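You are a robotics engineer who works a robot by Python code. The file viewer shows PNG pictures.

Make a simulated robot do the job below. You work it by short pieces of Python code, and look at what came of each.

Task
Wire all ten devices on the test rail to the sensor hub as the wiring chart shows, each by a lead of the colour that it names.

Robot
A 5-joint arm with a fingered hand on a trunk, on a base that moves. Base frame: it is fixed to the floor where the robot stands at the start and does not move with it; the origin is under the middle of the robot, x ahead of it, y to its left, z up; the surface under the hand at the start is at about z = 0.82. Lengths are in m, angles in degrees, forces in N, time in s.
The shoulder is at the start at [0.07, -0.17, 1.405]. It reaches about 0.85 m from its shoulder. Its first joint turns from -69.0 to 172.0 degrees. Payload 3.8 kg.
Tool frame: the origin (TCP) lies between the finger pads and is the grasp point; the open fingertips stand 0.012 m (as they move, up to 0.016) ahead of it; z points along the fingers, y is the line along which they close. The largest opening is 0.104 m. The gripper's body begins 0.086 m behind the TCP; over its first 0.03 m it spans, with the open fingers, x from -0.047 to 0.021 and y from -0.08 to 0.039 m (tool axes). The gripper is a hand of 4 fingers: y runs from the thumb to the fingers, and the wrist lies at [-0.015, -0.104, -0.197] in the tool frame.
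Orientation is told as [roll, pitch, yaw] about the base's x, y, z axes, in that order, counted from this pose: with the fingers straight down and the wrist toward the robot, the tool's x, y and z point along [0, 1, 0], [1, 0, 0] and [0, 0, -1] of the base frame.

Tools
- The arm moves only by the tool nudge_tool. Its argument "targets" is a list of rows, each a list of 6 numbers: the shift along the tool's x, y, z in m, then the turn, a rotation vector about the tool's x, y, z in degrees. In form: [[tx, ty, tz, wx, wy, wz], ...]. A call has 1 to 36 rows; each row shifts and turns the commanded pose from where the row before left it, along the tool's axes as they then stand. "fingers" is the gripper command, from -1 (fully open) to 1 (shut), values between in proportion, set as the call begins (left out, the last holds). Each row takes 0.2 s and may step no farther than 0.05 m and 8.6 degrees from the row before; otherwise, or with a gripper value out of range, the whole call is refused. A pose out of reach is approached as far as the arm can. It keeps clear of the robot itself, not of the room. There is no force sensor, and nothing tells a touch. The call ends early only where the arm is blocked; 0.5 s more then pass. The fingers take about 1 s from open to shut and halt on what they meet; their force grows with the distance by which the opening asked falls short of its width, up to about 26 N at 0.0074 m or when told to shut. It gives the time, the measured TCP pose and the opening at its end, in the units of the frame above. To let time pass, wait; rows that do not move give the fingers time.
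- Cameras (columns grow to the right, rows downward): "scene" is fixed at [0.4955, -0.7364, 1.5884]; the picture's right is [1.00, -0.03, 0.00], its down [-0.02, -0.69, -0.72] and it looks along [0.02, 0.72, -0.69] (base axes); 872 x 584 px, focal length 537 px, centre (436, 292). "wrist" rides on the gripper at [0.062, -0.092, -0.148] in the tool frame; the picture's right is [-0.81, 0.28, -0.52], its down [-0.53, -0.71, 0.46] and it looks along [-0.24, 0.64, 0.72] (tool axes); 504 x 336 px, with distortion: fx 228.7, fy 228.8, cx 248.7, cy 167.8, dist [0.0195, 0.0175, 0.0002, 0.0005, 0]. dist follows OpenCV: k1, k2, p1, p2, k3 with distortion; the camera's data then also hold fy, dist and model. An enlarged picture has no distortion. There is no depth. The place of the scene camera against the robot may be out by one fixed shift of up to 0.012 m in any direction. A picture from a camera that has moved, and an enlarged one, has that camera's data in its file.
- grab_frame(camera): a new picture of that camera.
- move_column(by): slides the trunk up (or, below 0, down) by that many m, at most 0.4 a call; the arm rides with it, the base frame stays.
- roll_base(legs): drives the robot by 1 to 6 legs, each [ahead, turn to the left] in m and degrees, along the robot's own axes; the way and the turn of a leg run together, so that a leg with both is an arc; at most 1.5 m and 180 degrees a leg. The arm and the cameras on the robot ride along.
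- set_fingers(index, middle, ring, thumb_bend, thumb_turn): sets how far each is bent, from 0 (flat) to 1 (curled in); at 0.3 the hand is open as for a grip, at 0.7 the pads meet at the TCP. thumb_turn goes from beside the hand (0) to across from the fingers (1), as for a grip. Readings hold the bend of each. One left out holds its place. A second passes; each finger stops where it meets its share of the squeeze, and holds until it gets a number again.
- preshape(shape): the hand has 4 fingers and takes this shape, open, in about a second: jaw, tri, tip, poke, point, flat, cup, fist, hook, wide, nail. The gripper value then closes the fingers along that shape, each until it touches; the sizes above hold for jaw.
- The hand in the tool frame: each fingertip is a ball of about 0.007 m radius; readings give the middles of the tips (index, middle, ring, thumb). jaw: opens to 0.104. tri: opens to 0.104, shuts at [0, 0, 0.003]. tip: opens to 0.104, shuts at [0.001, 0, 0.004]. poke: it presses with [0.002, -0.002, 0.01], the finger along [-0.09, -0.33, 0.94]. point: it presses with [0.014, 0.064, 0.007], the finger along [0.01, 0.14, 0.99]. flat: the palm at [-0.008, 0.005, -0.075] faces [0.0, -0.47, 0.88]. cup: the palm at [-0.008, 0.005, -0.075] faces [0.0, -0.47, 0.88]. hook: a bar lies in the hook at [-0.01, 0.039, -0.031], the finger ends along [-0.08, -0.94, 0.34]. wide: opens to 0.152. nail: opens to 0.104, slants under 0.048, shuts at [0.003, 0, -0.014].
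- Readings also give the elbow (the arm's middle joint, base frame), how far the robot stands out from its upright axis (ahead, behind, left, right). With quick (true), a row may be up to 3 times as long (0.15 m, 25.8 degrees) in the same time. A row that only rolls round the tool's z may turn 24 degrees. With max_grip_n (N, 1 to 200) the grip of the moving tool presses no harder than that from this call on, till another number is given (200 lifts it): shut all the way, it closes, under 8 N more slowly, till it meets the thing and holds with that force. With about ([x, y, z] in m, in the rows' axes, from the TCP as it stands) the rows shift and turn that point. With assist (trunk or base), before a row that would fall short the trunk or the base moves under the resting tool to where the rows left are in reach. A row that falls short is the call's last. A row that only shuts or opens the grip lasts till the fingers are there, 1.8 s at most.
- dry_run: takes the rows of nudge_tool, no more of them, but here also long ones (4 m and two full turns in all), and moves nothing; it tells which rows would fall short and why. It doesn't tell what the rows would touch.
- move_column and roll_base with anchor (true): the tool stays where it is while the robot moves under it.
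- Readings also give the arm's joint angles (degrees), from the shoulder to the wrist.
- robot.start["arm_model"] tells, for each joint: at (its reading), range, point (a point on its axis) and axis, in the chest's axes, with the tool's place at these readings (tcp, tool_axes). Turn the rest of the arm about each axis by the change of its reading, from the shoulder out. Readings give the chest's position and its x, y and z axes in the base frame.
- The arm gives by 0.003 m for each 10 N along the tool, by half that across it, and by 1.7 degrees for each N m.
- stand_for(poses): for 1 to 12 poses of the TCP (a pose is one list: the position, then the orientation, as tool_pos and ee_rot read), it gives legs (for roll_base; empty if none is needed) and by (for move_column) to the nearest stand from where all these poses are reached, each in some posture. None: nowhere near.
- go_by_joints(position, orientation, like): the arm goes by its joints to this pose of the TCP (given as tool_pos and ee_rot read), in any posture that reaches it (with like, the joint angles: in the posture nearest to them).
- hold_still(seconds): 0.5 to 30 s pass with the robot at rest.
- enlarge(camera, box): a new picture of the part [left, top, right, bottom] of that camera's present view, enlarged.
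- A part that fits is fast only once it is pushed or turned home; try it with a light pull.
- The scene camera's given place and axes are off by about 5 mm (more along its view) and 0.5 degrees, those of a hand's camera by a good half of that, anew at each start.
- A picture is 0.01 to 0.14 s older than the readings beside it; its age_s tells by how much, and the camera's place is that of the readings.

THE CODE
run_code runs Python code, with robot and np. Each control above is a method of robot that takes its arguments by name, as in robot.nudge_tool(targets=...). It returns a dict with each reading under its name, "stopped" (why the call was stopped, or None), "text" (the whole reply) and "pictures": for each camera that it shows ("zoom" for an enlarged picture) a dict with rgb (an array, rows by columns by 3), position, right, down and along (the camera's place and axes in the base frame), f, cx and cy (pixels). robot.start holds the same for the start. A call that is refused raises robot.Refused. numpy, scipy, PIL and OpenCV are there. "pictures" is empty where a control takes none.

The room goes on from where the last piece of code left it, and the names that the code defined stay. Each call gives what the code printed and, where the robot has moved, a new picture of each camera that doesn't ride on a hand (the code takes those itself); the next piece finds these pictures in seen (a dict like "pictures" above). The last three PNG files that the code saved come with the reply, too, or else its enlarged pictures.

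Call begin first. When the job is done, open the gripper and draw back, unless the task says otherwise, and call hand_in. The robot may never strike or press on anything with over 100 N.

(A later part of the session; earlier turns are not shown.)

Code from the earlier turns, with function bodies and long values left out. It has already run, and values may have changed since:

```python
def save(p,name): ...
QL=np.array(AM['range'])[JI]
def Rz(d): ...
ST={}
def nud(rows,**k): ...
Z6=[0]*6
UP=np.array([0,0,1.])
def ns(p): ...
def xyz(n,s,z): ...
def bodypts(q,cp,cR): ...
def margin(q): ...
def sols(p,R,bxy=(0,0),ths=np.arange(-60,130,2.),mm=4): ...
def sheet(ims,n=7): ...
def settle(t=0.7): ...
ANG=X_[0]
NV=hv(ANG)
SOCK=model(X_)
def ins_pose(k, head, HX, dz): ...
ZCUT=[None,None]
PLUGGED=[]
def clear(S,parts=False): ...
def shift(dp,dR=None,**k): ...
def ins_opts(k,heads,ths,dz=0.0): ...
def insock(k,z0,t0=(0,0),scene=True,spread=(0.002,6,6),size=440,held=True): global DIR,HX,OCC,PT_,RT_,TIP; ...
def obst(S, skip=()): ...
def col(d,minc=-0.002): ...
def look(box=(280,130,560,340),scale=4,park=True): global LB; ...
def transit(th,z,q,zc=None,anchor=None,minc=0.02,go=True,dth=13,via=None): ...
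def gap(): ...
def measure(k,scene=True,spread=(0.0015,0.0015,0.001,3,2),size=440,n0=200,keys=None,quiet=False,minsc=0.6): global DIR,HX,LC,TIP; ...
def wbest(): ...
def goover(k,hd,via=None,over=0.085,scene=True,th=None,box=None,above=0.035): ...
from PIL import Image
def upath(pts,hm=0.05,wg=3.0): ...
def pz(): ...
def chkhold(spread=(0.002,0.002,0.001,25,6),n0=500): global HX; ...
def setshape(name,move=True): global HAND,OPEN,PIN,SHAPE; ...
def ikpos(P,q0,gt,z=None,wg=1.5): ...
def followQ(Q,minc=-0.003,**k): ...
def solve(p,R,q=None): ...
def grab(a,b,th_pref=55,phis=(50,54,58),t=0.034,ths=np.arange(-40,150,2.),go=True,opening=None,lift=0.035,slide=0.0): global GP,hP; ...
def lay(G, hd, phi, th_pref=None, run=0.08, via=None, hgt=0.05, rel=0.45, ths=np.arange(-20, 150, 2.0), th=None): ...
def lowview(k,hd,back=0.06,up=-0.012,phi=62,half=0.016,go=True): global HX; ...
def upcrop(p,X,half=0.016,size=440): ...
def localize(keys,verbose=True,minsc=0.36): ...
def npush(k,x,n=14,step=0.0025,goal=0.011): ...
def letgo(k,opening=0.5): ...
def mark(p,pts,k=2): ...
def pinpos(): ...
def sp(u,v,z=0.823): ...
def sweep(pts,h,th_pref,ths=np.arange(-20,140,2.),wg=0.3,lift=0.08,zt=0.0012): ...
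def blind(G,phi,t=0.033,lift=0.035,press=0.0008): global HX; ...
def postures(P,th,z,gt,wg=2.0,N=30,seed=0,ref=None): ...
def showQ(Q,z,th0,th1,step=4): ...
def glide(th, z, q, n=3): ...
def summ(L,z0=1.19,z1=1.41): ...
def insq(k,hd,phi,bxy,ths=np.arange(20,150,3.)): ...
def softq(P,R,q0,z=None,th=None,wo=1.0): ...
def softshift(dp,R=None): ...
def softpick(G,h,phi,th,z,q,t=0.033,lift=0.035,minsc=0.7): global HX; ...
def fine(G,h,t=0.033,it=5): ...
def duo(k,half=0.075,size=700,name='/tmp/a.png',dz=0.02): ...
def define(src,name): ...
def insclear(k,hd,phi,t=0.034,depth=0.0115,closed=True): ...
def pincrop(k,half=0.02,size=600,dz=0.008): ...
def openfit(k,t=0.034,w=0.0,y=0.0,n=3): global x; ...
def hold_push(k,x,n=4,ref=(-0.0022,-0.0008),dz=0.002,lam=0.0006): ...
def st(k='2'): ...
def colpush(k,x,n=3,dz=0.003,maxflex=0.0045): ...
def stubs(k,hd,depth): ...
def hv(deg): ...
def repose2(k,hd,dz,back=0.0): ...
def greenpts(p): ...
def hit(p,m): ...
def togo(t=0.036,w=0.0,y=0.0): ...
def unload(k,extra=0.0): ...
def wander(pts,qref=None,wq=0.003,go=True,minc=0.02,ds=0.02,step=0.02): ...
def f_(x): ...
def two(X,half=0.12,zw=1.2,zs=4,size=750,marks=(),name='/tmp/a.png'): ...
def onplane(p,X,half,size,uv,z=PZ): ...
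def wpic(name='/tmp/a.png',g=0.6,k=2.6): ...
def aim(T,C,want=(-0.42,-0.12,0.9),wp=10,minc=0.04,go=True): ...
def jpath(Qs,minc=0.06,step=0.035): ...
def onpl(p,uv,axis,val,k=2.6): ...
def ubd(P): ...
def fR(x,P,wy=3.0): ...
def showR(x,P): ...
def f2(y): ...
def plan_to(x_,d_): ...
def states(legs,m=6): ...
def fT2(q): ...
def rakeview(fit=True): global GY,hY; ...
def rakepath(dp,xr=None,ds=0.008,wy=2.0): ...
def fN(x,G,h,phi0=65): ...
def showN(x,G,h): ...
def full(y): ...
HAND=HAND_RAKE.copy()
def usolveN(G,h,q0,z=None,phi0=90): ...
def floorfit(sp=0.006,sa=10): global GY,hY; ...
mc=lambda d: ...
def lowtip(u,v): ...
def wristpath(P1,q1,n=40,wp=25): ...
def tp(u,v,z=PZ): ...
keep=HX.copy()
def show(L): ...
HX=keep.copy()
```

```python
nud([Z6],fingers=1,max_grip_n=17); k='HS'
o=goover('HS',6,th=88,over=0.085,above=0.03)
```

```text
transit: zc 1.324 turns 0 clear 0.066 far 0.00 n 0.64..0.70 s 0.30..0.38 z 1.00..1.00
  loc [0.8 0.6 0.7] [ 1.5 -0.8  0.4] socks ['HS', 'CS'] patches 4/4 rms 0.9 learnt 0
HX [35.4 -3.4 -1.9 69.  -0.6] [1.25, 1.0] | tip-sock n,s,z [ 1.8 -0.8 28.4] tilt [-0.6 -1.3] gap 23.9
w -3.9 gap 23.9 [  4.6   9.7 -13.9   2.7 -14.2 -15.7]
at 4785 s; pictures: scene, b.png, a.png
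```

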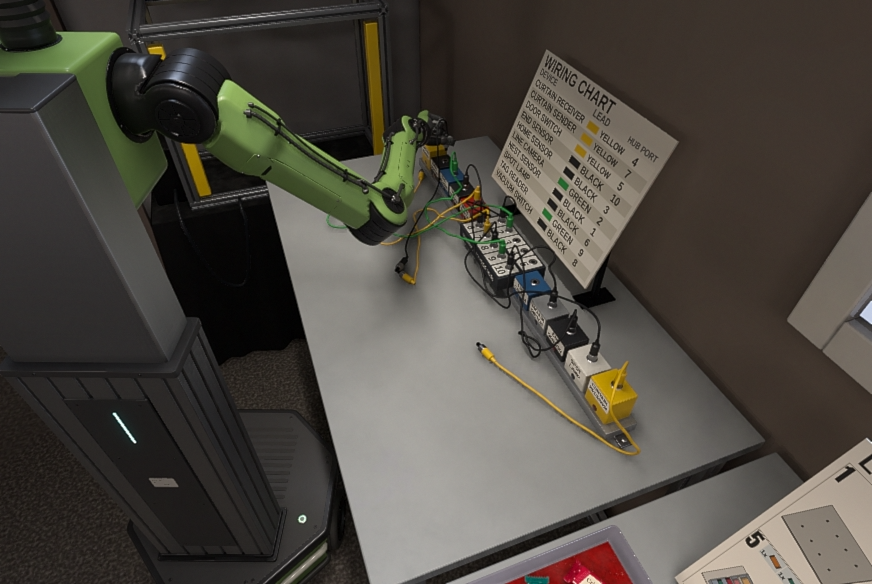

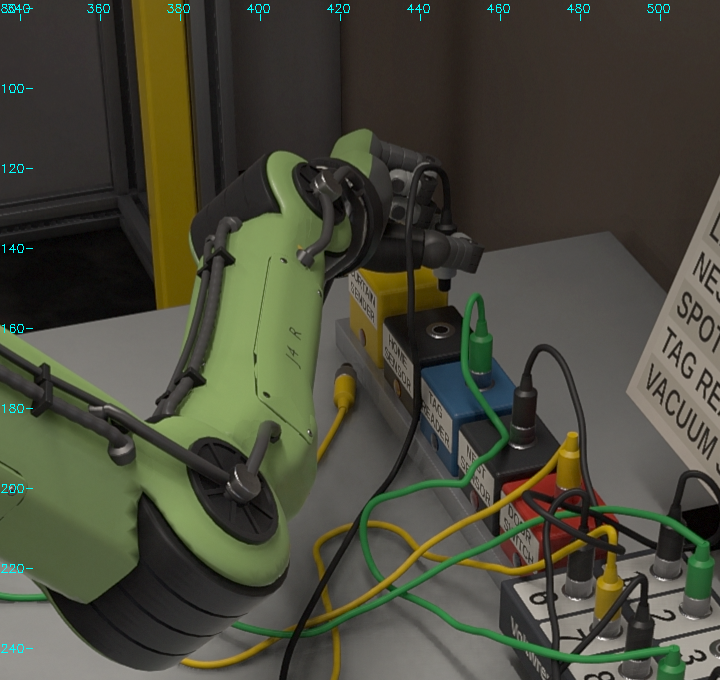

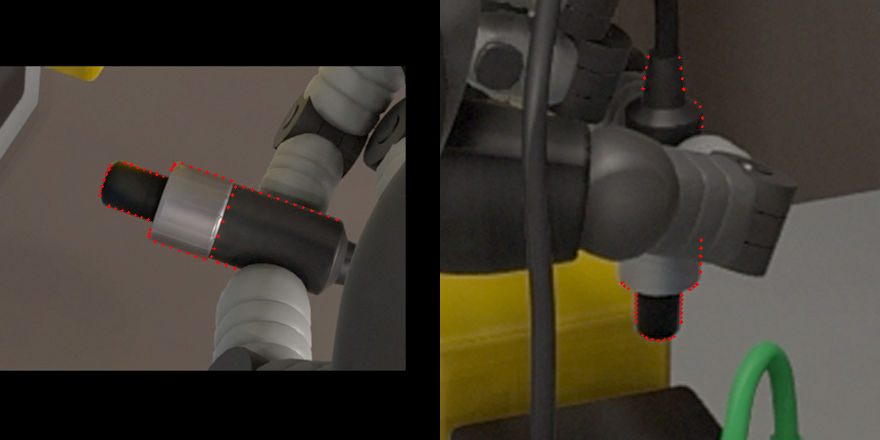

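```python
nud([Z6],fingers=1,max_grip_n=12); ok=align3('HS'); print(ok); ZCUT[1]=None
if ok: x=enter2('HS',goal=0.0048); print(x,HX,gap())
```

```text
loc [0.8 0.6 0.7] [ 1.3 -0.8  0.3] socks ['HS', 'CS'] patches 4/4 rms 0.9 learnt 0
HX [34.6 -2.8 -1.7 67.4 -1.7] [1.26, 1.02] | tip-sock n,s,z [ 3.5 -1.  29. ] tilt [ 1.2 -2.2] gap 24.5
HX [34.9 -2.6 -1.7 67.   0.5] [1.36, 0.63] | tip-sock n,s,z [-0.5 -0.   4.5] tilt [ 1.3 -0. ] gap 23.7
head 5.9 w -2.8 [  3.6  10.  -12.8   3.3 -13.7 -14.8]
True
HS depth 2.1 tilt n 2.7 s -0.9 [1.07, 0.68] HX [34.7 -2.7 -1.7 65.5 -0.6] tool [15.1  3.8 29.6] [  3.6  10.  -12.8   2.2 -13.7 -15.6]
HS depth 3.4 tilt n 4.4 s -2.3 [1.0, 0.57] HX [34.7 -3.5 -1.4 64.2 -2.2] tool [15.   4.4 28.4] [  4.3  10.2 -13.9   1.6 -13.7 -14.7]
HS depth 3.7 tilt n 3.0 s -2.1 [1.0, 0.55] HX [34.5 -3.9 -1.5 65.7 -2. ] tool [16.2  4.5 27.9] [  4.3  10.2 -13.9   1.6 -13.7 -14.7]
HS depth 5.0 tilt n 2.2 s -0.9 [0.93, 0.46] HX [34.5 -3.7 -1.2 66.1 -0.7] tool [16.5  3.5 26.6] [  5.1   9.6 -12.9   2.7 -13.1 -14.6]
[ 0.005   2.2073 -0.8707  0.0001 -0.0001] [ 0.0345 -0.0037 -0.0012 66.1389 -0.6911] 22.7
at 4793 s; pictures: scene, a.png
```

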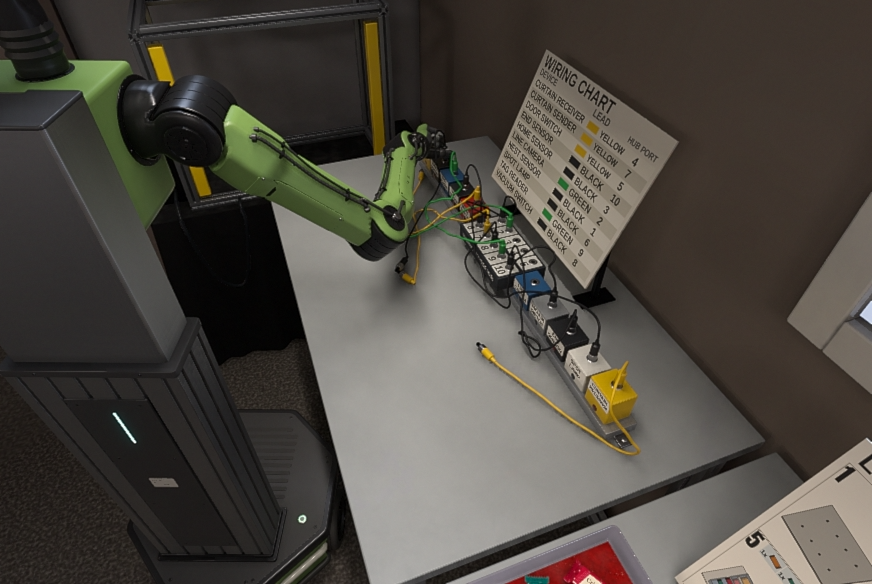

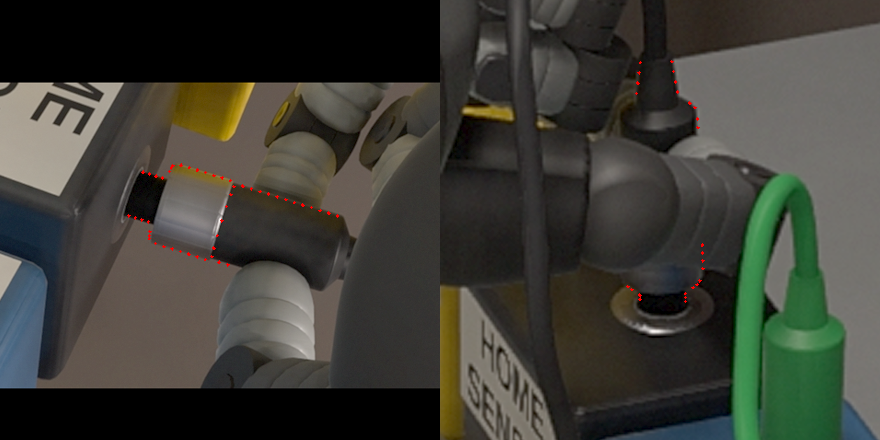

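```python
for f in (0.8,0.68,0.58,0.5):
    nud([Z6]*2,fingers=f)
settle(0.5); x,o=insock('HS',0.005,(2,-1),scene=True,spread=(0.0015,5,5)); print(gap())
H=hv(ANG+6); shift(-H*0.012+UP*0.003); shift(-H*0.014+UP*0.005); settle(0.5)
x,o2=insock('HS',x[0],x[1:3],scene=True,spread=(0.0015,5,5)); save(sheet(o+o2,4),'/tmp/b.png'); duo('HS',half=0.09,size=750,dz=0.04)
```

```text
HS depth 5.2 tilt n -3.7 s -2.9 [1.2, 0.51] HX [33.3 -0.8 -0.1 72.1 -1.9] tool [17.   3.  24.9] [  1.6  19.6 -13.5   1.9 -20.7 -15.1]
40.3
HS depth 5.0 tilt n -3.6 s -2.5 [1.08, 1.23] HX [39.6 26.1  0.1 71.9 -1.5] tool [-9.2 -0.  33.3] [  1.6  19.6 -13.5   1.9 -20.7 -15.1]
at 4801 s; pictures: scene, b.png, a.png
```

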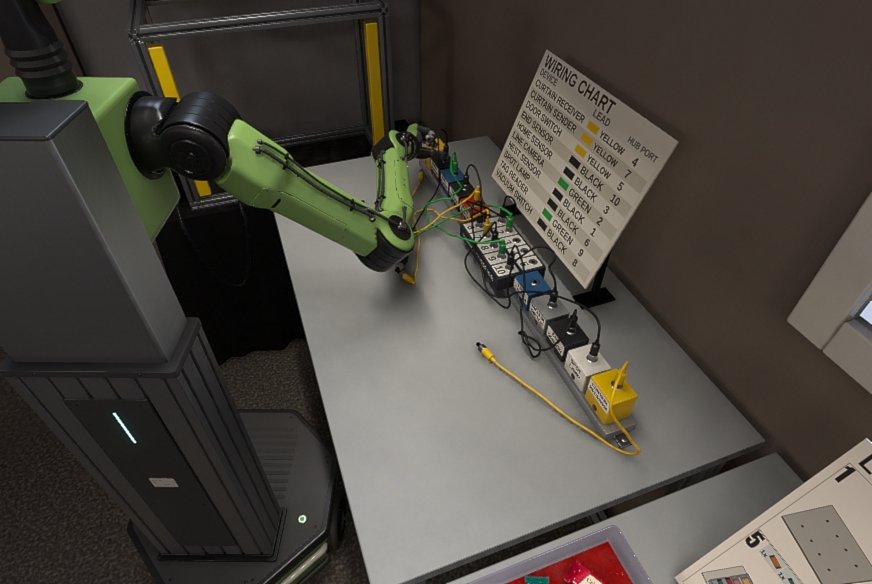

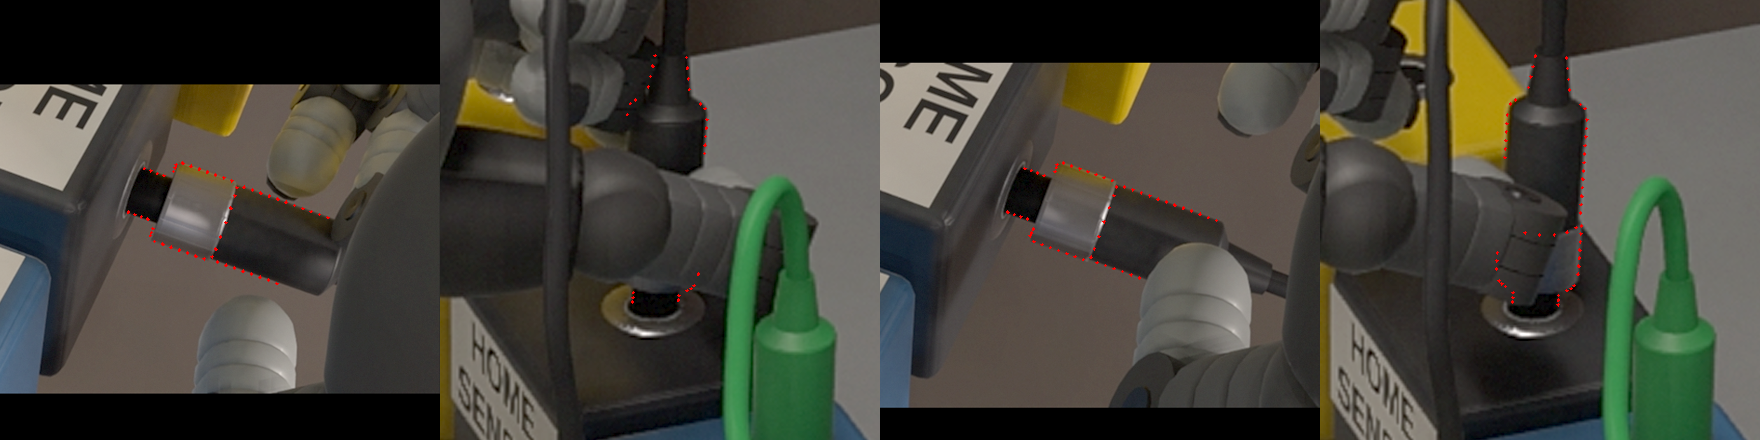

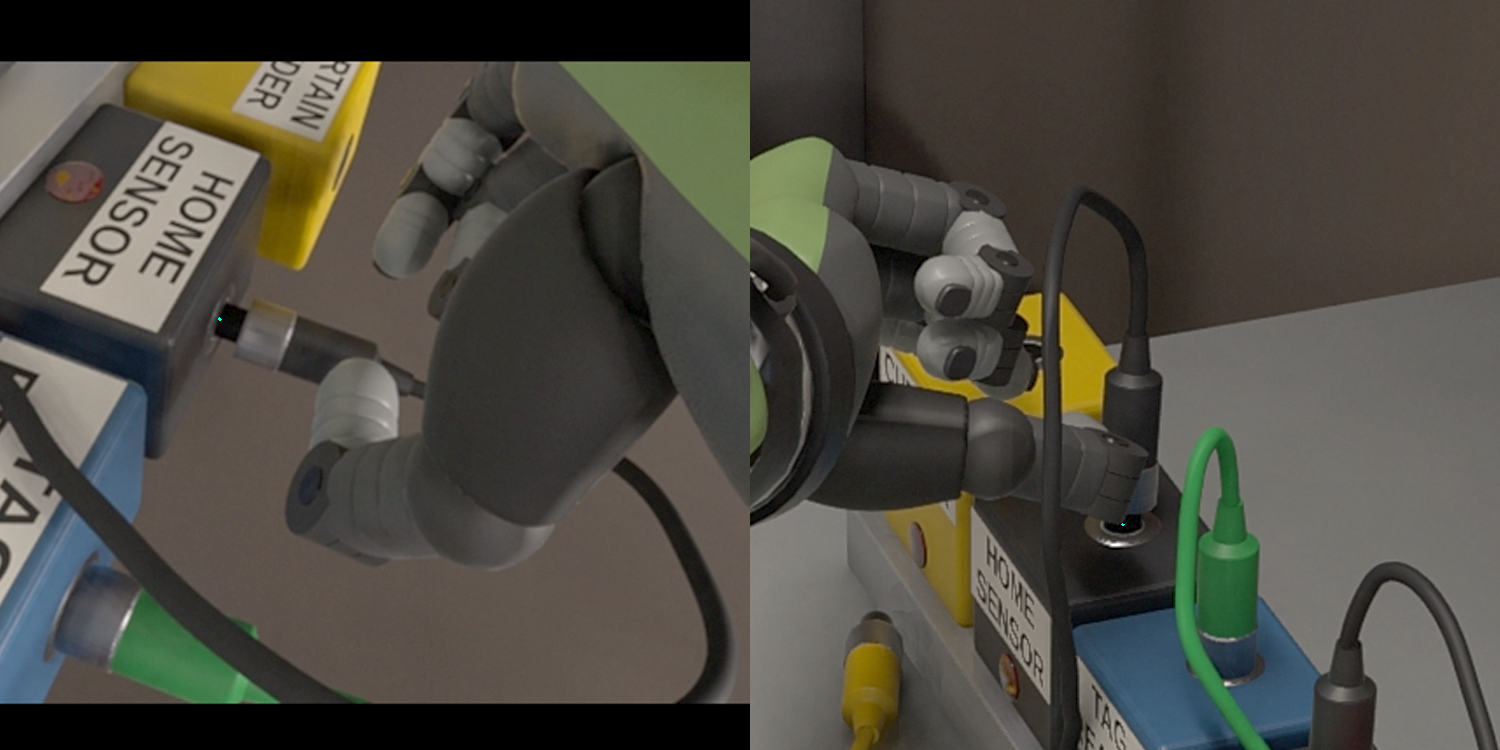

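```python
HX=np.array([0.0365,0.0,0,35,0.]); print(np.round(ST['q']),ST['cp'],ST['th'])
for hd_ in (-12,-8,-4,0,4,8):
    p,R=ins_pose('HS',hd_,HX,-0.005)
    for th,z,q,g in sols(p,R,ST['cp'][:2],ths=[ST['th']],mm=6):
        c=clear(bodypts(q,np.r_[ST['cp'][:2],z],Rz(th))); print(hd_,round(z,3),np.round(q),round(g,1),round(c[2:len(HAND)].min(),3),round(c[len(HAND):].min(),3))
```

```text
[  4.  47.  97. -40. -27.] [ 0.0001 -0.0612  1.2115] 88.02862023479052
-4 1.192 [-56. 129.  85. -15.  95.] 2.1 0.012 0.113
0 1.173 [-52. 127.  85. -11.  89.] 2.0 0.01 0.11
at 4801 s; pictures: none, as the robot has not moved
```

```python
for hd_ in (-20,-14,-8,0,8,16):
    for o in ins_opts('HS',[hd_],np.arange(66,118,6.),dz=-0.005): print(hd_,int(o['th']),round(o['z'],3),np.round(o['q']),round(o['g'],1),round(o['c']*1000))
for o in ins_opts('3',[22],np.arange(70,90,3.)): print('3',int(o['th']),round(o['z'],3),np.round(o['q']),round(o['g'],1),round(o['c']*1000))
print(QL)
```

```text
-20 78 1.371 [ 33.  20.  52. -40. -27.] 2.6 10
-14 114 1.335 [-54.  85.  74. -24.  80.] 2.3 10
-8 96 1.246 [-59. 117.  83. -21.  93.] 2.6 10
-8 102 1.272 [-56. 105.  82. -21.  85.] 2.6 10
-8 108 1.305 [-52.  92.  78. -20.  76.] 2.4 10
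-8 114 1.351 [-44.  77.  70. -17.  63.] 1.8 10
0 90 1.187 [-52. 123.  85. -12.  87.] 2.1 9
0 96 1.226 [-51. 111.  84. -14.  79.] 2.3 9
0 102 1.266 [-49.  98.  81. -14.  71.] 2.3 9
0 108 1.312 [-45.  85.  75. -12.  61.] 2.1 9
0 114 1.368 [-38.  71.  64.  -7.  50.] 1.8 9
8 96 1.215 [-46. 107.  82.  -5.  69.] 2.1 6
8 102 1.265 [-44.  94.  78.  -5.  60.] 2.1 6
8 108 1.317 [-41.  82.  71.  -2.  51.] 2.0 6
8 114 1.371 [-36.  70.  60.   3.  43.] 2.0 6
16 96 1.207 [-43. 104.  79.   4.  60.] 1.9 2
16 102 1.263 [-42.  92.  74.   5.  52.] 2.0 2
16 108 1.315 [-40.  81.  67.   8.  45.] 2.1 2
16 114 1.364 [-37.  71.  56.  13.  38.] 2.2 2
3 70 1.211 [-41.  98.  72.  35.  33.] 1.8 5
3 73 1.241 [-42.  93.  70.  36.  30.] 2.0 5
3 76 1.267 [-43.  88.  66.  37.  27.] 2.1 5
3 79 1.29 [-43.  84.  63.  38.  25.] 2.3 5
3 82 1.31 [-43.  80.  59.  40.  23.] 2.5 5
3 85 1.328 [-43.  76.  54.  42.  21.] 2.6 5
3 88 1.344 [-42.  72.  49.  45.  19.] 2.8 5
[[ -66.  170.]
 [ -23.  147.]
 [   2.  144.]
 [-115.  115.]
 [-172.  172.]]
at 4801 s; pictures: none, as the robot has not moved
```

```python
for i in range(3): softshift(-H*0.018+UP*0.004)
col(0.06); settle(0.5); print(np.round(ns(pinpos()),3),np.round(ST['q']))
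HX=np.array([0.0365,0.0,0,35,0.]); hd=4; H=hv(ANG+hd)
p,R=ins_pose('HS',hd,HX,0.02); p=p-0.07*H
S_=sols(p,R,ST['cp'][:2],ths=[104.],mm=6); print(S_); th,z,q,g=S_[0]
PLUGGED.append('HS')
try: transit(th,z,q,zc=z+0.07,minc=0.02,dth=9,via=xyz(0.55,0.29,0))
finally: PLUGGED.remove('HS')
print(np.round(ns(pinpos()),3)); look((330,80,590,300),5,park=False)
```

```text
[0.604 0.286 0.992] [  0.  48. 110. -50. -25.]
[(104.0, np.float64(1.3383587705650477), array([-42.4925,  84.6324,  91.4738, -22.8479,  54.5976]), np.float64(1.9036897759316163))]
 transit: zc 1.408 turns 2 clear 0.070 far 0.00 n 0.54..0.62 s 0.25..0.33 z 1.00..1.13
[0.612 0.288 1.013]
at 4816 s; pictures: scene, a.png
```

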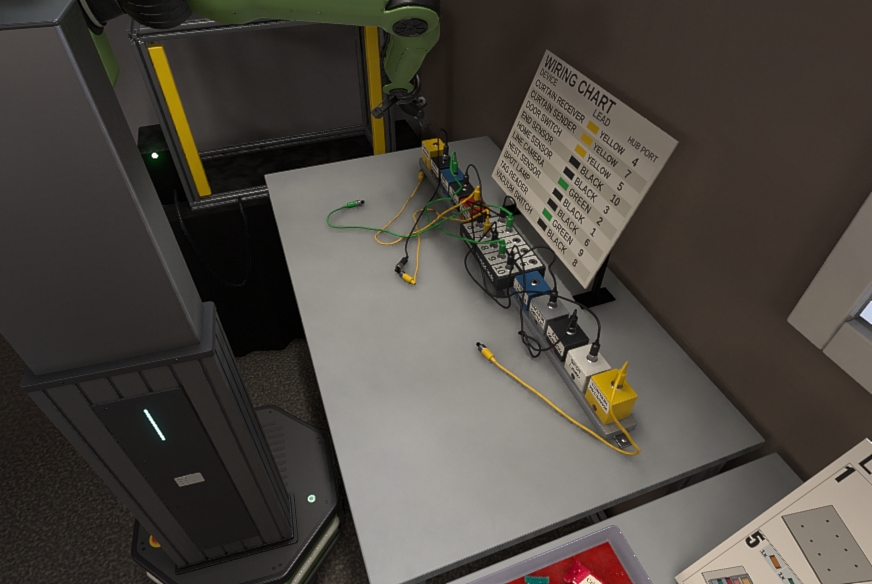

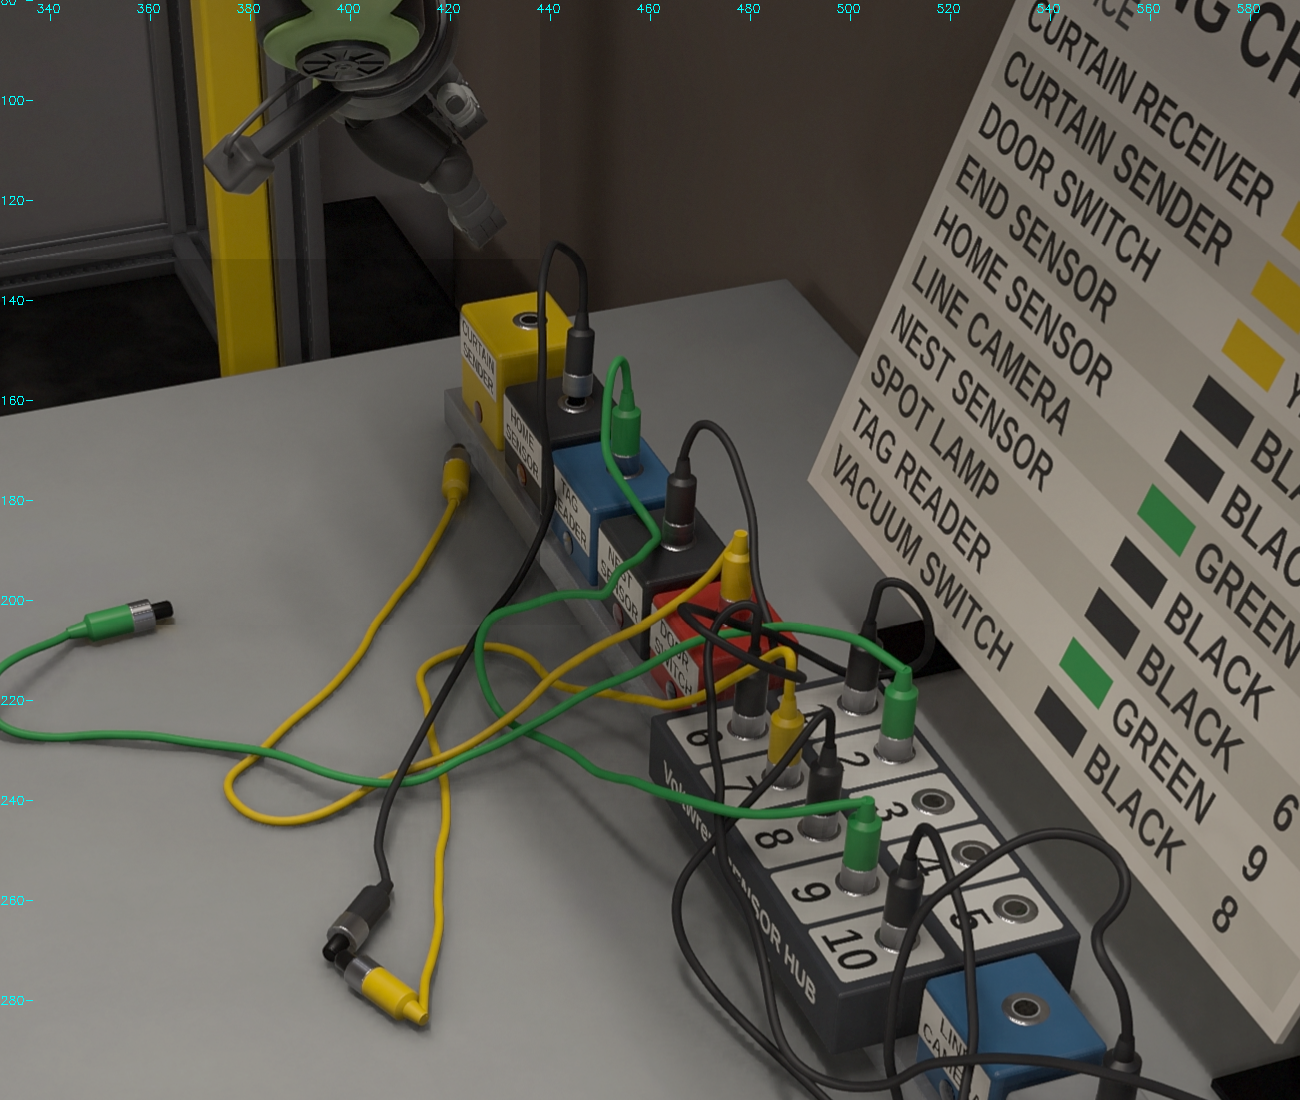

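```python
col(-0.065); repose2('HS',4,0.002,back=0.05); HXn=HX.copy(); repose2('HS',4,0.0,back=0.018)
x,o=insock('HS',0.005,(-3.6,-2.5),scene=True,spread=(0.0015,4,4)); save(sheet(o,2),'/tmp/b.png'); print(np.round(ns(togo())*1000,1)); duo('HS',half=0.08,size=750,dz=0.04)
```

```text
HS depth 5.2 tilt n -3.7 s -2.2 [0.71, 0.85] HX [39.3 21.2  1.8 38.8 -2.1] tool [-8.3 -1.1 25.2] [  1.6  19.6 -13.5   1.9 -20.7 -15.1]
[20.8  3.2 -4.8]
at 4830 s; pictures: scene, b.png, a.png
```

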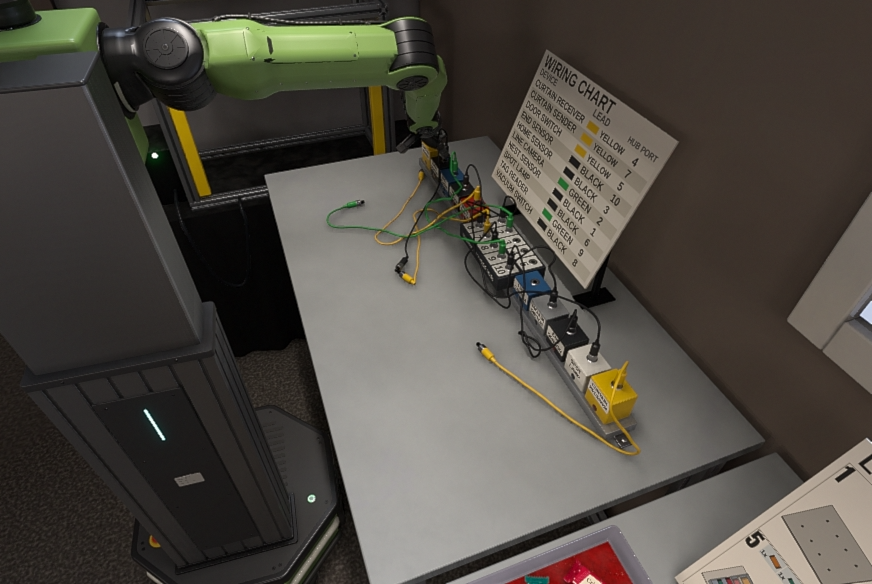

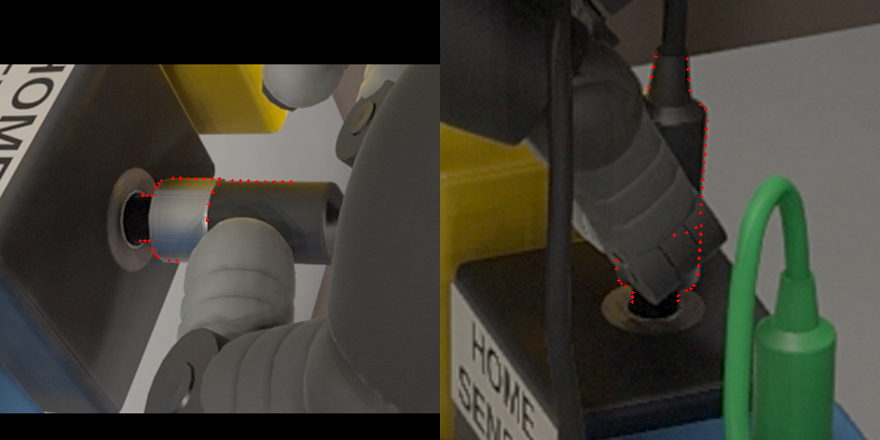

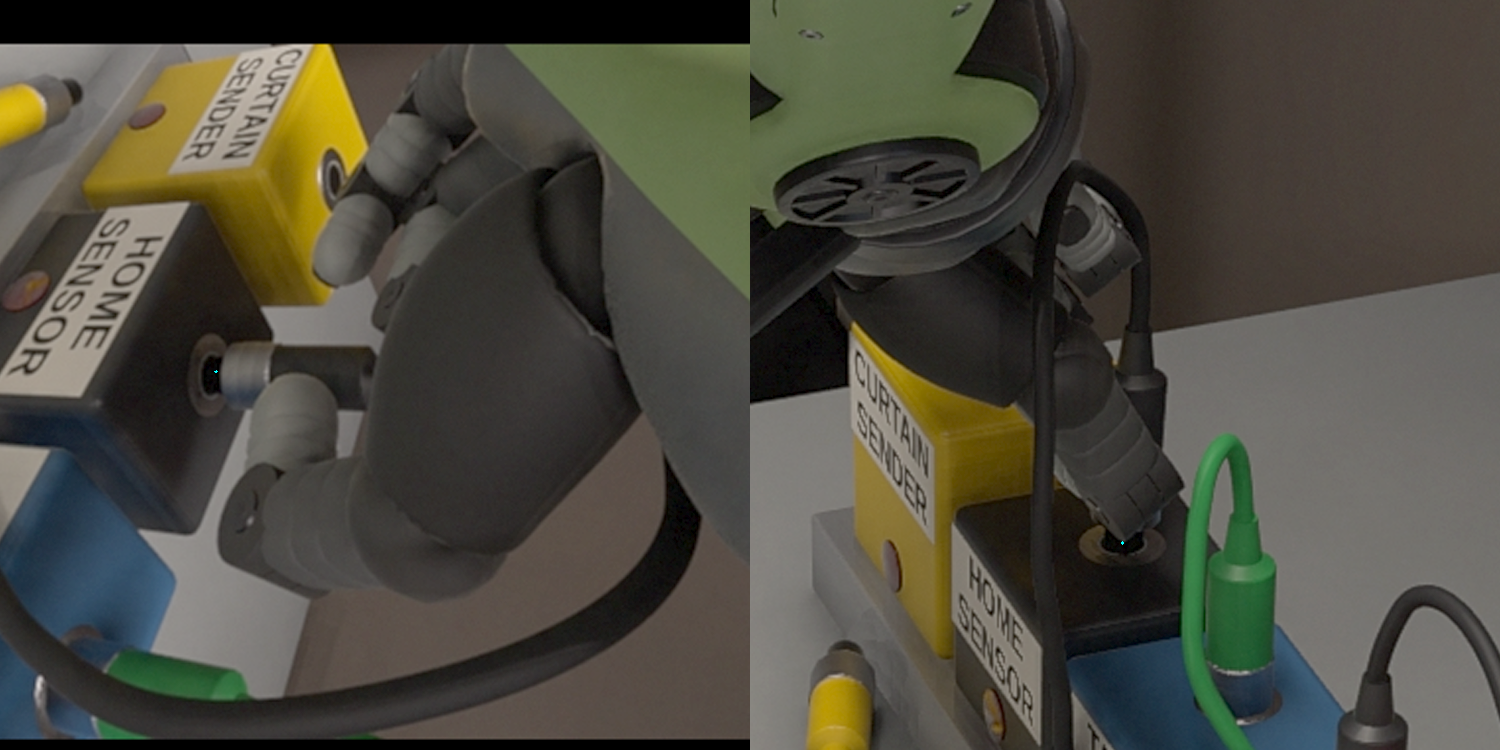

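```python
dp=togo(t=0.0355); shift(dp*0.5); shift(dp*0.5); settle(0.5)
x,o=insock('HS',0.005,(-3.6,-2.5),scene=True,spread=(0.0015,4,4)); openfit('HS',t=0.0355,w=0.0005,y=-0.0005,n=2)
nud([Z6],fingers=1,max_grip_n=6); settle(0.5); nud([Z6],fingers=1,max_grip_n=16); settle(0.5)
x,o=insock('HS',x[0],x[1:3],scene=True,spread=(0.0015,4,4)); print(gap(),wbest()); save(sheet(o,2),'/tmp/b.png'); duo('HS',half=0.08,size=750,dz=0.04)
```

```text
HS depth 4.4 tilt n -8.5 s 1.5 [1.17, 0.55] HX [35.4  3.4 -3.4 43.6  1.9] tool [11.7  2.9 21. ] [  1.6  19.6 -13.5   1.9 -20.7 -15.1]
 shift [ 3.  -2.7 -0.4]
HS depth 5.3 tilt n -15.4 s 2.3 [1.14, 0.55] HX [36.6  5.5 -0.3 50.1  3.2] tool [13.7 -0.3 21.3] [  1.6  19.6 -13.5   1.9 -20.7 -15.1]
 shift [ 4.5  0.6 -2.3]
HS depth 2.5 tilt n -19.3 s 7.4 [1.35, 0.61] HX [32.2  0.3 -2.7 53.1  8.2] tool [20.4 -0.3 18. ] [  1.6  19.6 -13.5   1.9 -20.7 -15.1]
HS depth 1.8 tilt n -19.6 s 3.1 [1.09, 0.67] HX [32.   0.5 -0.9 53.6  4.1] tool [20.3 -0.  18.3] [  3.4  11.3 -12.9   2.  -13.3 -15.4]
24.6 0.4
at 4841 s; pictures: scene, b.png, a.png
```

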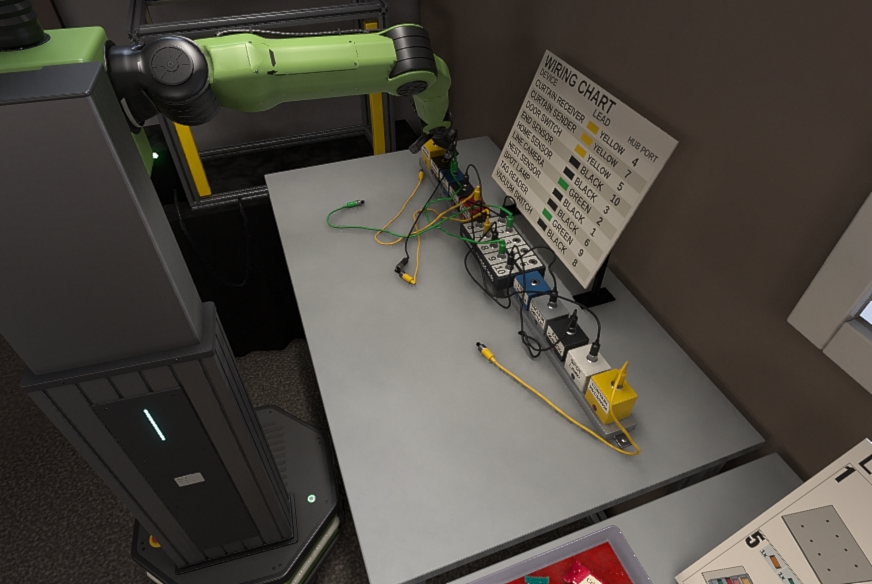

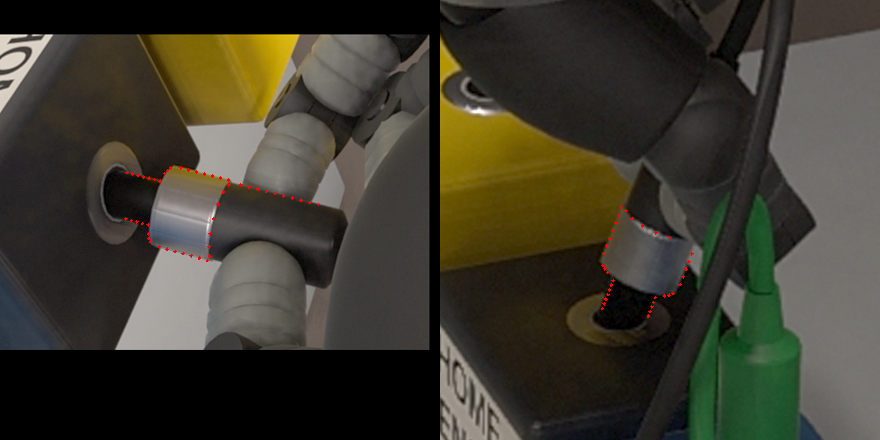

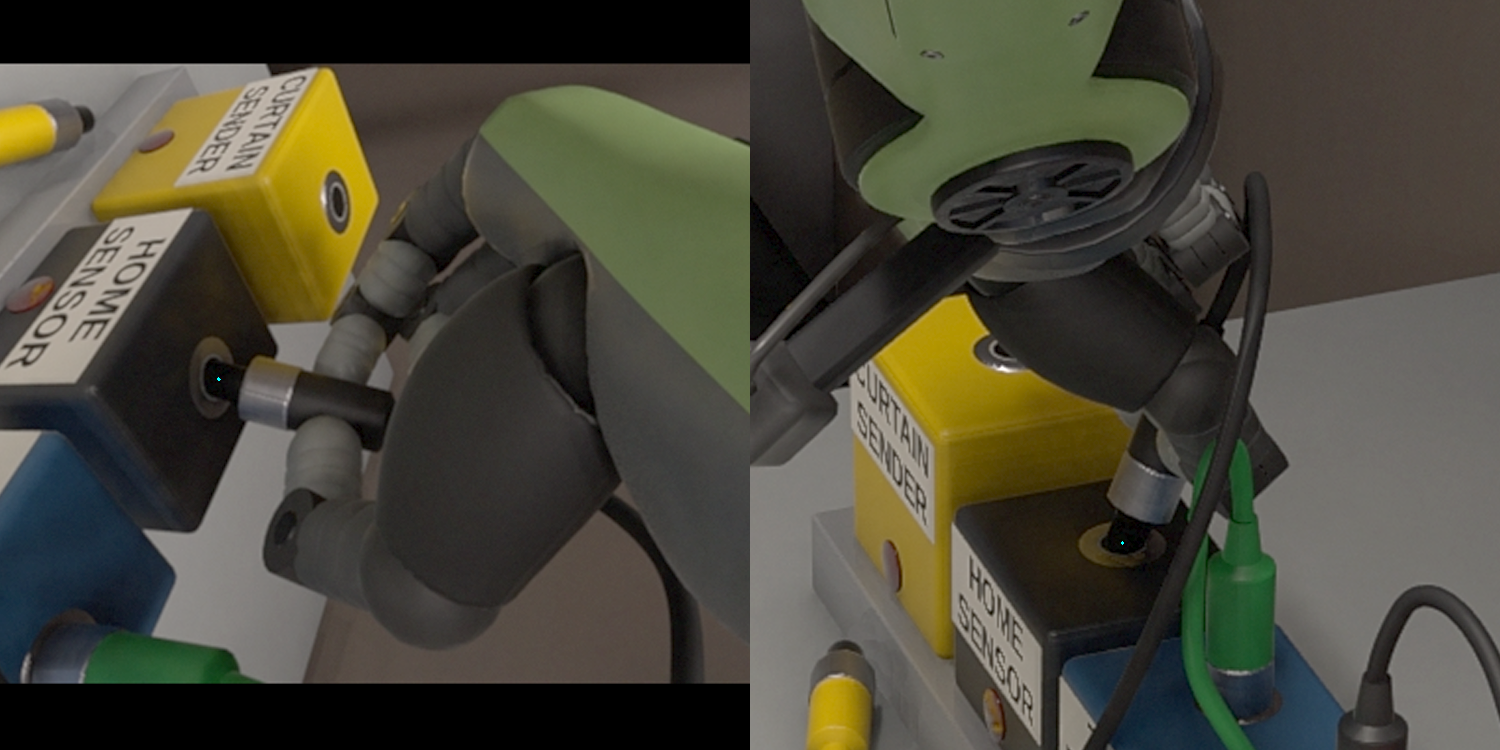

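```python
shift(UP*0.004+NV*0.001); col(0.03); settle(0.5); ZCUT[1]=None
o=measure('HS',scene=True,spread=(0.002,0.002,0.0015,8,6),n0=500); print(wbest(),gap())
def roomat(k,hd,depth):
    p,R=ins_pose(k,hd,HX,-depth); H_=HAND.copy(); H_[[0,2,3],1]-=[0.004,0.003,0.002]; H_[[1,5,6,7],1]+=[0.004,0.003,0.002,0.002]
    c=obst(np.c_[p+H_[:,:3]@R.T,H_[:,3]]); return round(c.min()*1000,1),int(c.argmin())
for hd_ in (8,12,16,20,24,28): print(hd_,roomat('3',hd_,0.005),roomat('3',hd_,0.0105),stubs('3',hd_,0.005))
```

```text
loc [ 0.7  0.6 -0. ] [ 0.3 -1.1 -0.6] socks ['HS', 'CS'] patches 5/5 rms 1.3 learnt 0
HX [32.3  0.3 -1.3 53.9  3.2] [1.62, 1.12] | tip-sock n,s,z [ 1.2 -1.  30.5] tilt [-18.7   2. ] gap 23.2
-0.4 23.2
8 (np.float64(0.1), 8) (np.float64(-5.1), 8) [32. -3. -5. -4. 14.]
12 (np.float64(1.2), 4) (np.float64(-3.2), 4) [33. -1. -8. -1. 10.]
16 (np.float64(1.8), 3) (np.float64(-1.0), 4) [ 35.   2. -11.   3.   6.]
20 (np.float64(1.6), 3) (np.float64(-0.4), 15) [ 37.   4. -13.   5.   3.]
24 (np.float64(1.5), 4) (np.float64(-2.8), 4) [ 39.   5. -14.   8.   1.]
28 (np.float64(0.0), 4) (np.float64(-5.1), 4) [ 41.   6. -14.  11.  -0.]
at 4844 s; pictures: scene, a.png
```

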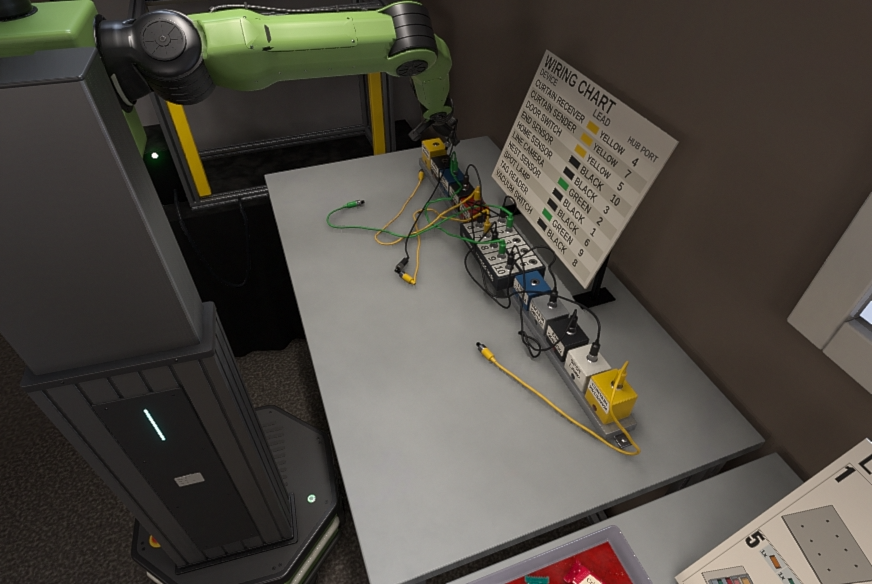

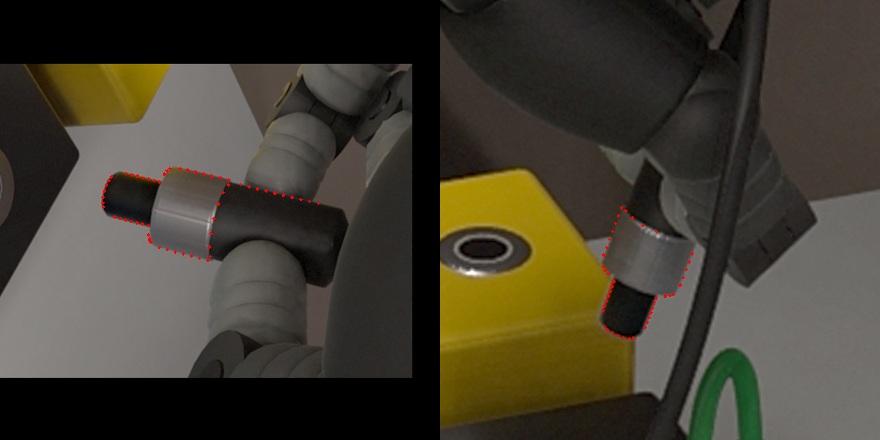

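```python
nud([Z6],fingers=1,max_grip_n=14); k='3'; L=ins_opts('3',[19],np.arange(68,88,2.)); print(show(L))
o=goover('3',19,th=76,over=0.14,above=0.09,via=xyz(0.58,0.10,0),box=(360,120,600,320))
```

```text
[(68, 1.22, 1.6, -5), (70, 1.25, 1.7, -5), (72, 1.27, 1.8, -5), (74, 1.29, 1.9, -5), (76, 1.32, 2.0, -5), (78, 1.34, 2.0, -5), (80, 1.35, 2.1, -5), (82, 1.37, 2.3, -5), (84, 1.39, 2.5, -5), (86, 1.4, 2.7, -5)]
 transit: zc 1.456 turns 3 clear 0.065 far 0.00 n 0.57..0.73 s -0.05..0.31 z 1.04..1.09
  loc [ 1.6  0.1 -0.1] [ 0.4 -0.8 -0.6] socks ['3', '5'] patches 7/7 rms 0.9 learnt 0
HX [31.3 -1.3 -2.6 53.4  2.7] [1.68, 0.17] | tip-sock n,s,z [ 0.2 -3.1 88. ] tilt [ 0.7 -0.1] gap 23.1
w 0.4 gap 23.1 [  2.9  10.3 -12.8   2.2 -12.8 -16.6]
at 4862 s; pictures: scene, b.png, a.png
```

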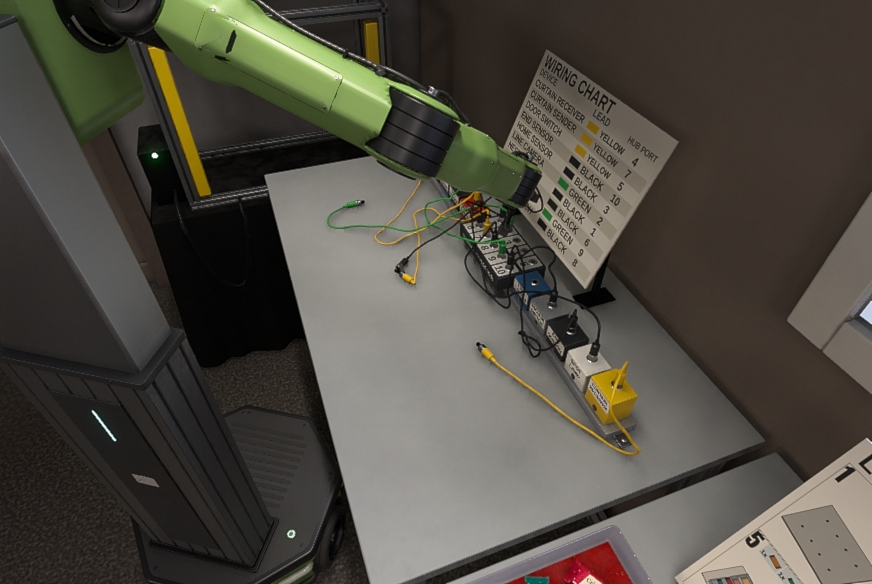

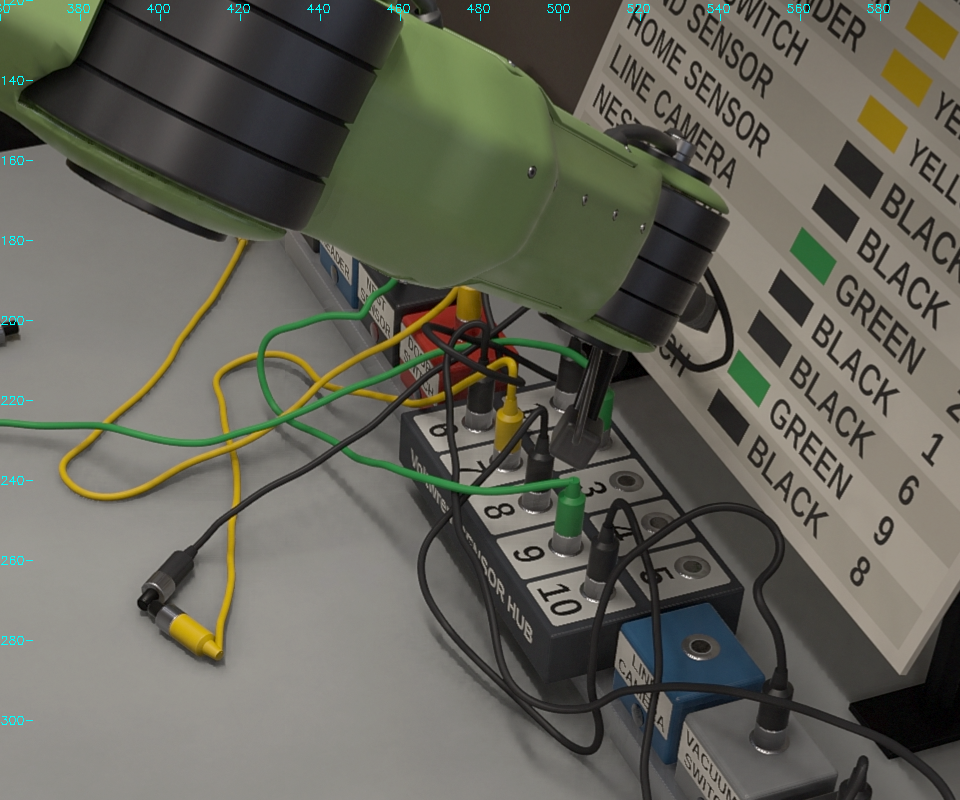

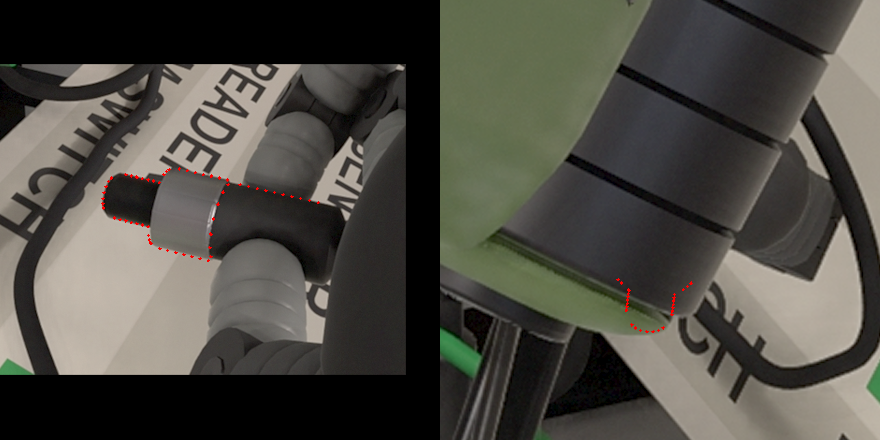

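```python
wpic()
o=measure('3',scene=False,spread=(0.001,0.001,0.001,3,3),n0=300); Image.open('/tmp/a.png').save('/tmp/b.png'); wpic()
CAMS=np.array(seen['scene']['position'])
def sight(k,hd,th,dz=0.0):
    L=ins_opts(k,[hd],[th],dz=dz)
    if not L: return None
    o=L[0]; S=bodypts(o['q'],np.r_[ST['cp'][:2],o['z']],Rz(th))[16:]; X=SOCK[k]+UP*0.005; u=(CAMS-X)/np.linalg.norm(CAMS-X); d=S[:,:3]-X
    return round(float((np.linalg.norm(d-np.outer(d@u,u),axis=1)-S[:,3]).min()*1000))
for hd_ in (8,12,16,20): print(hd_,[sight('3',hd_,th_) for th_ in (68.,72.,76.,80.,84.)])
print('now',[sight('3',19,76.,dz=0.088)])
```

```text
loc [ 1.6  0.1 -0.1] [ 0.4 -0.8 -0.6] socks ['3', '5'] patches 7/7 rms 0.9 learnt 0
HX [32.   0.8 -1.2 53.6  2.5] [1.73] | tip-sock n,s,z [ 1.6 -1.2 87.3] tilt [ 0.5 -0.4] gap 23.1
8 [-8, -8, -8, -8, None]
12 [-19, -19, -19, -19, None]
16 [-29, -29, -29, -29, -29]
20 [-37, -37, -37, -37, -37]
now [11]
at 4862 s; pictures: b.png, a.png
```

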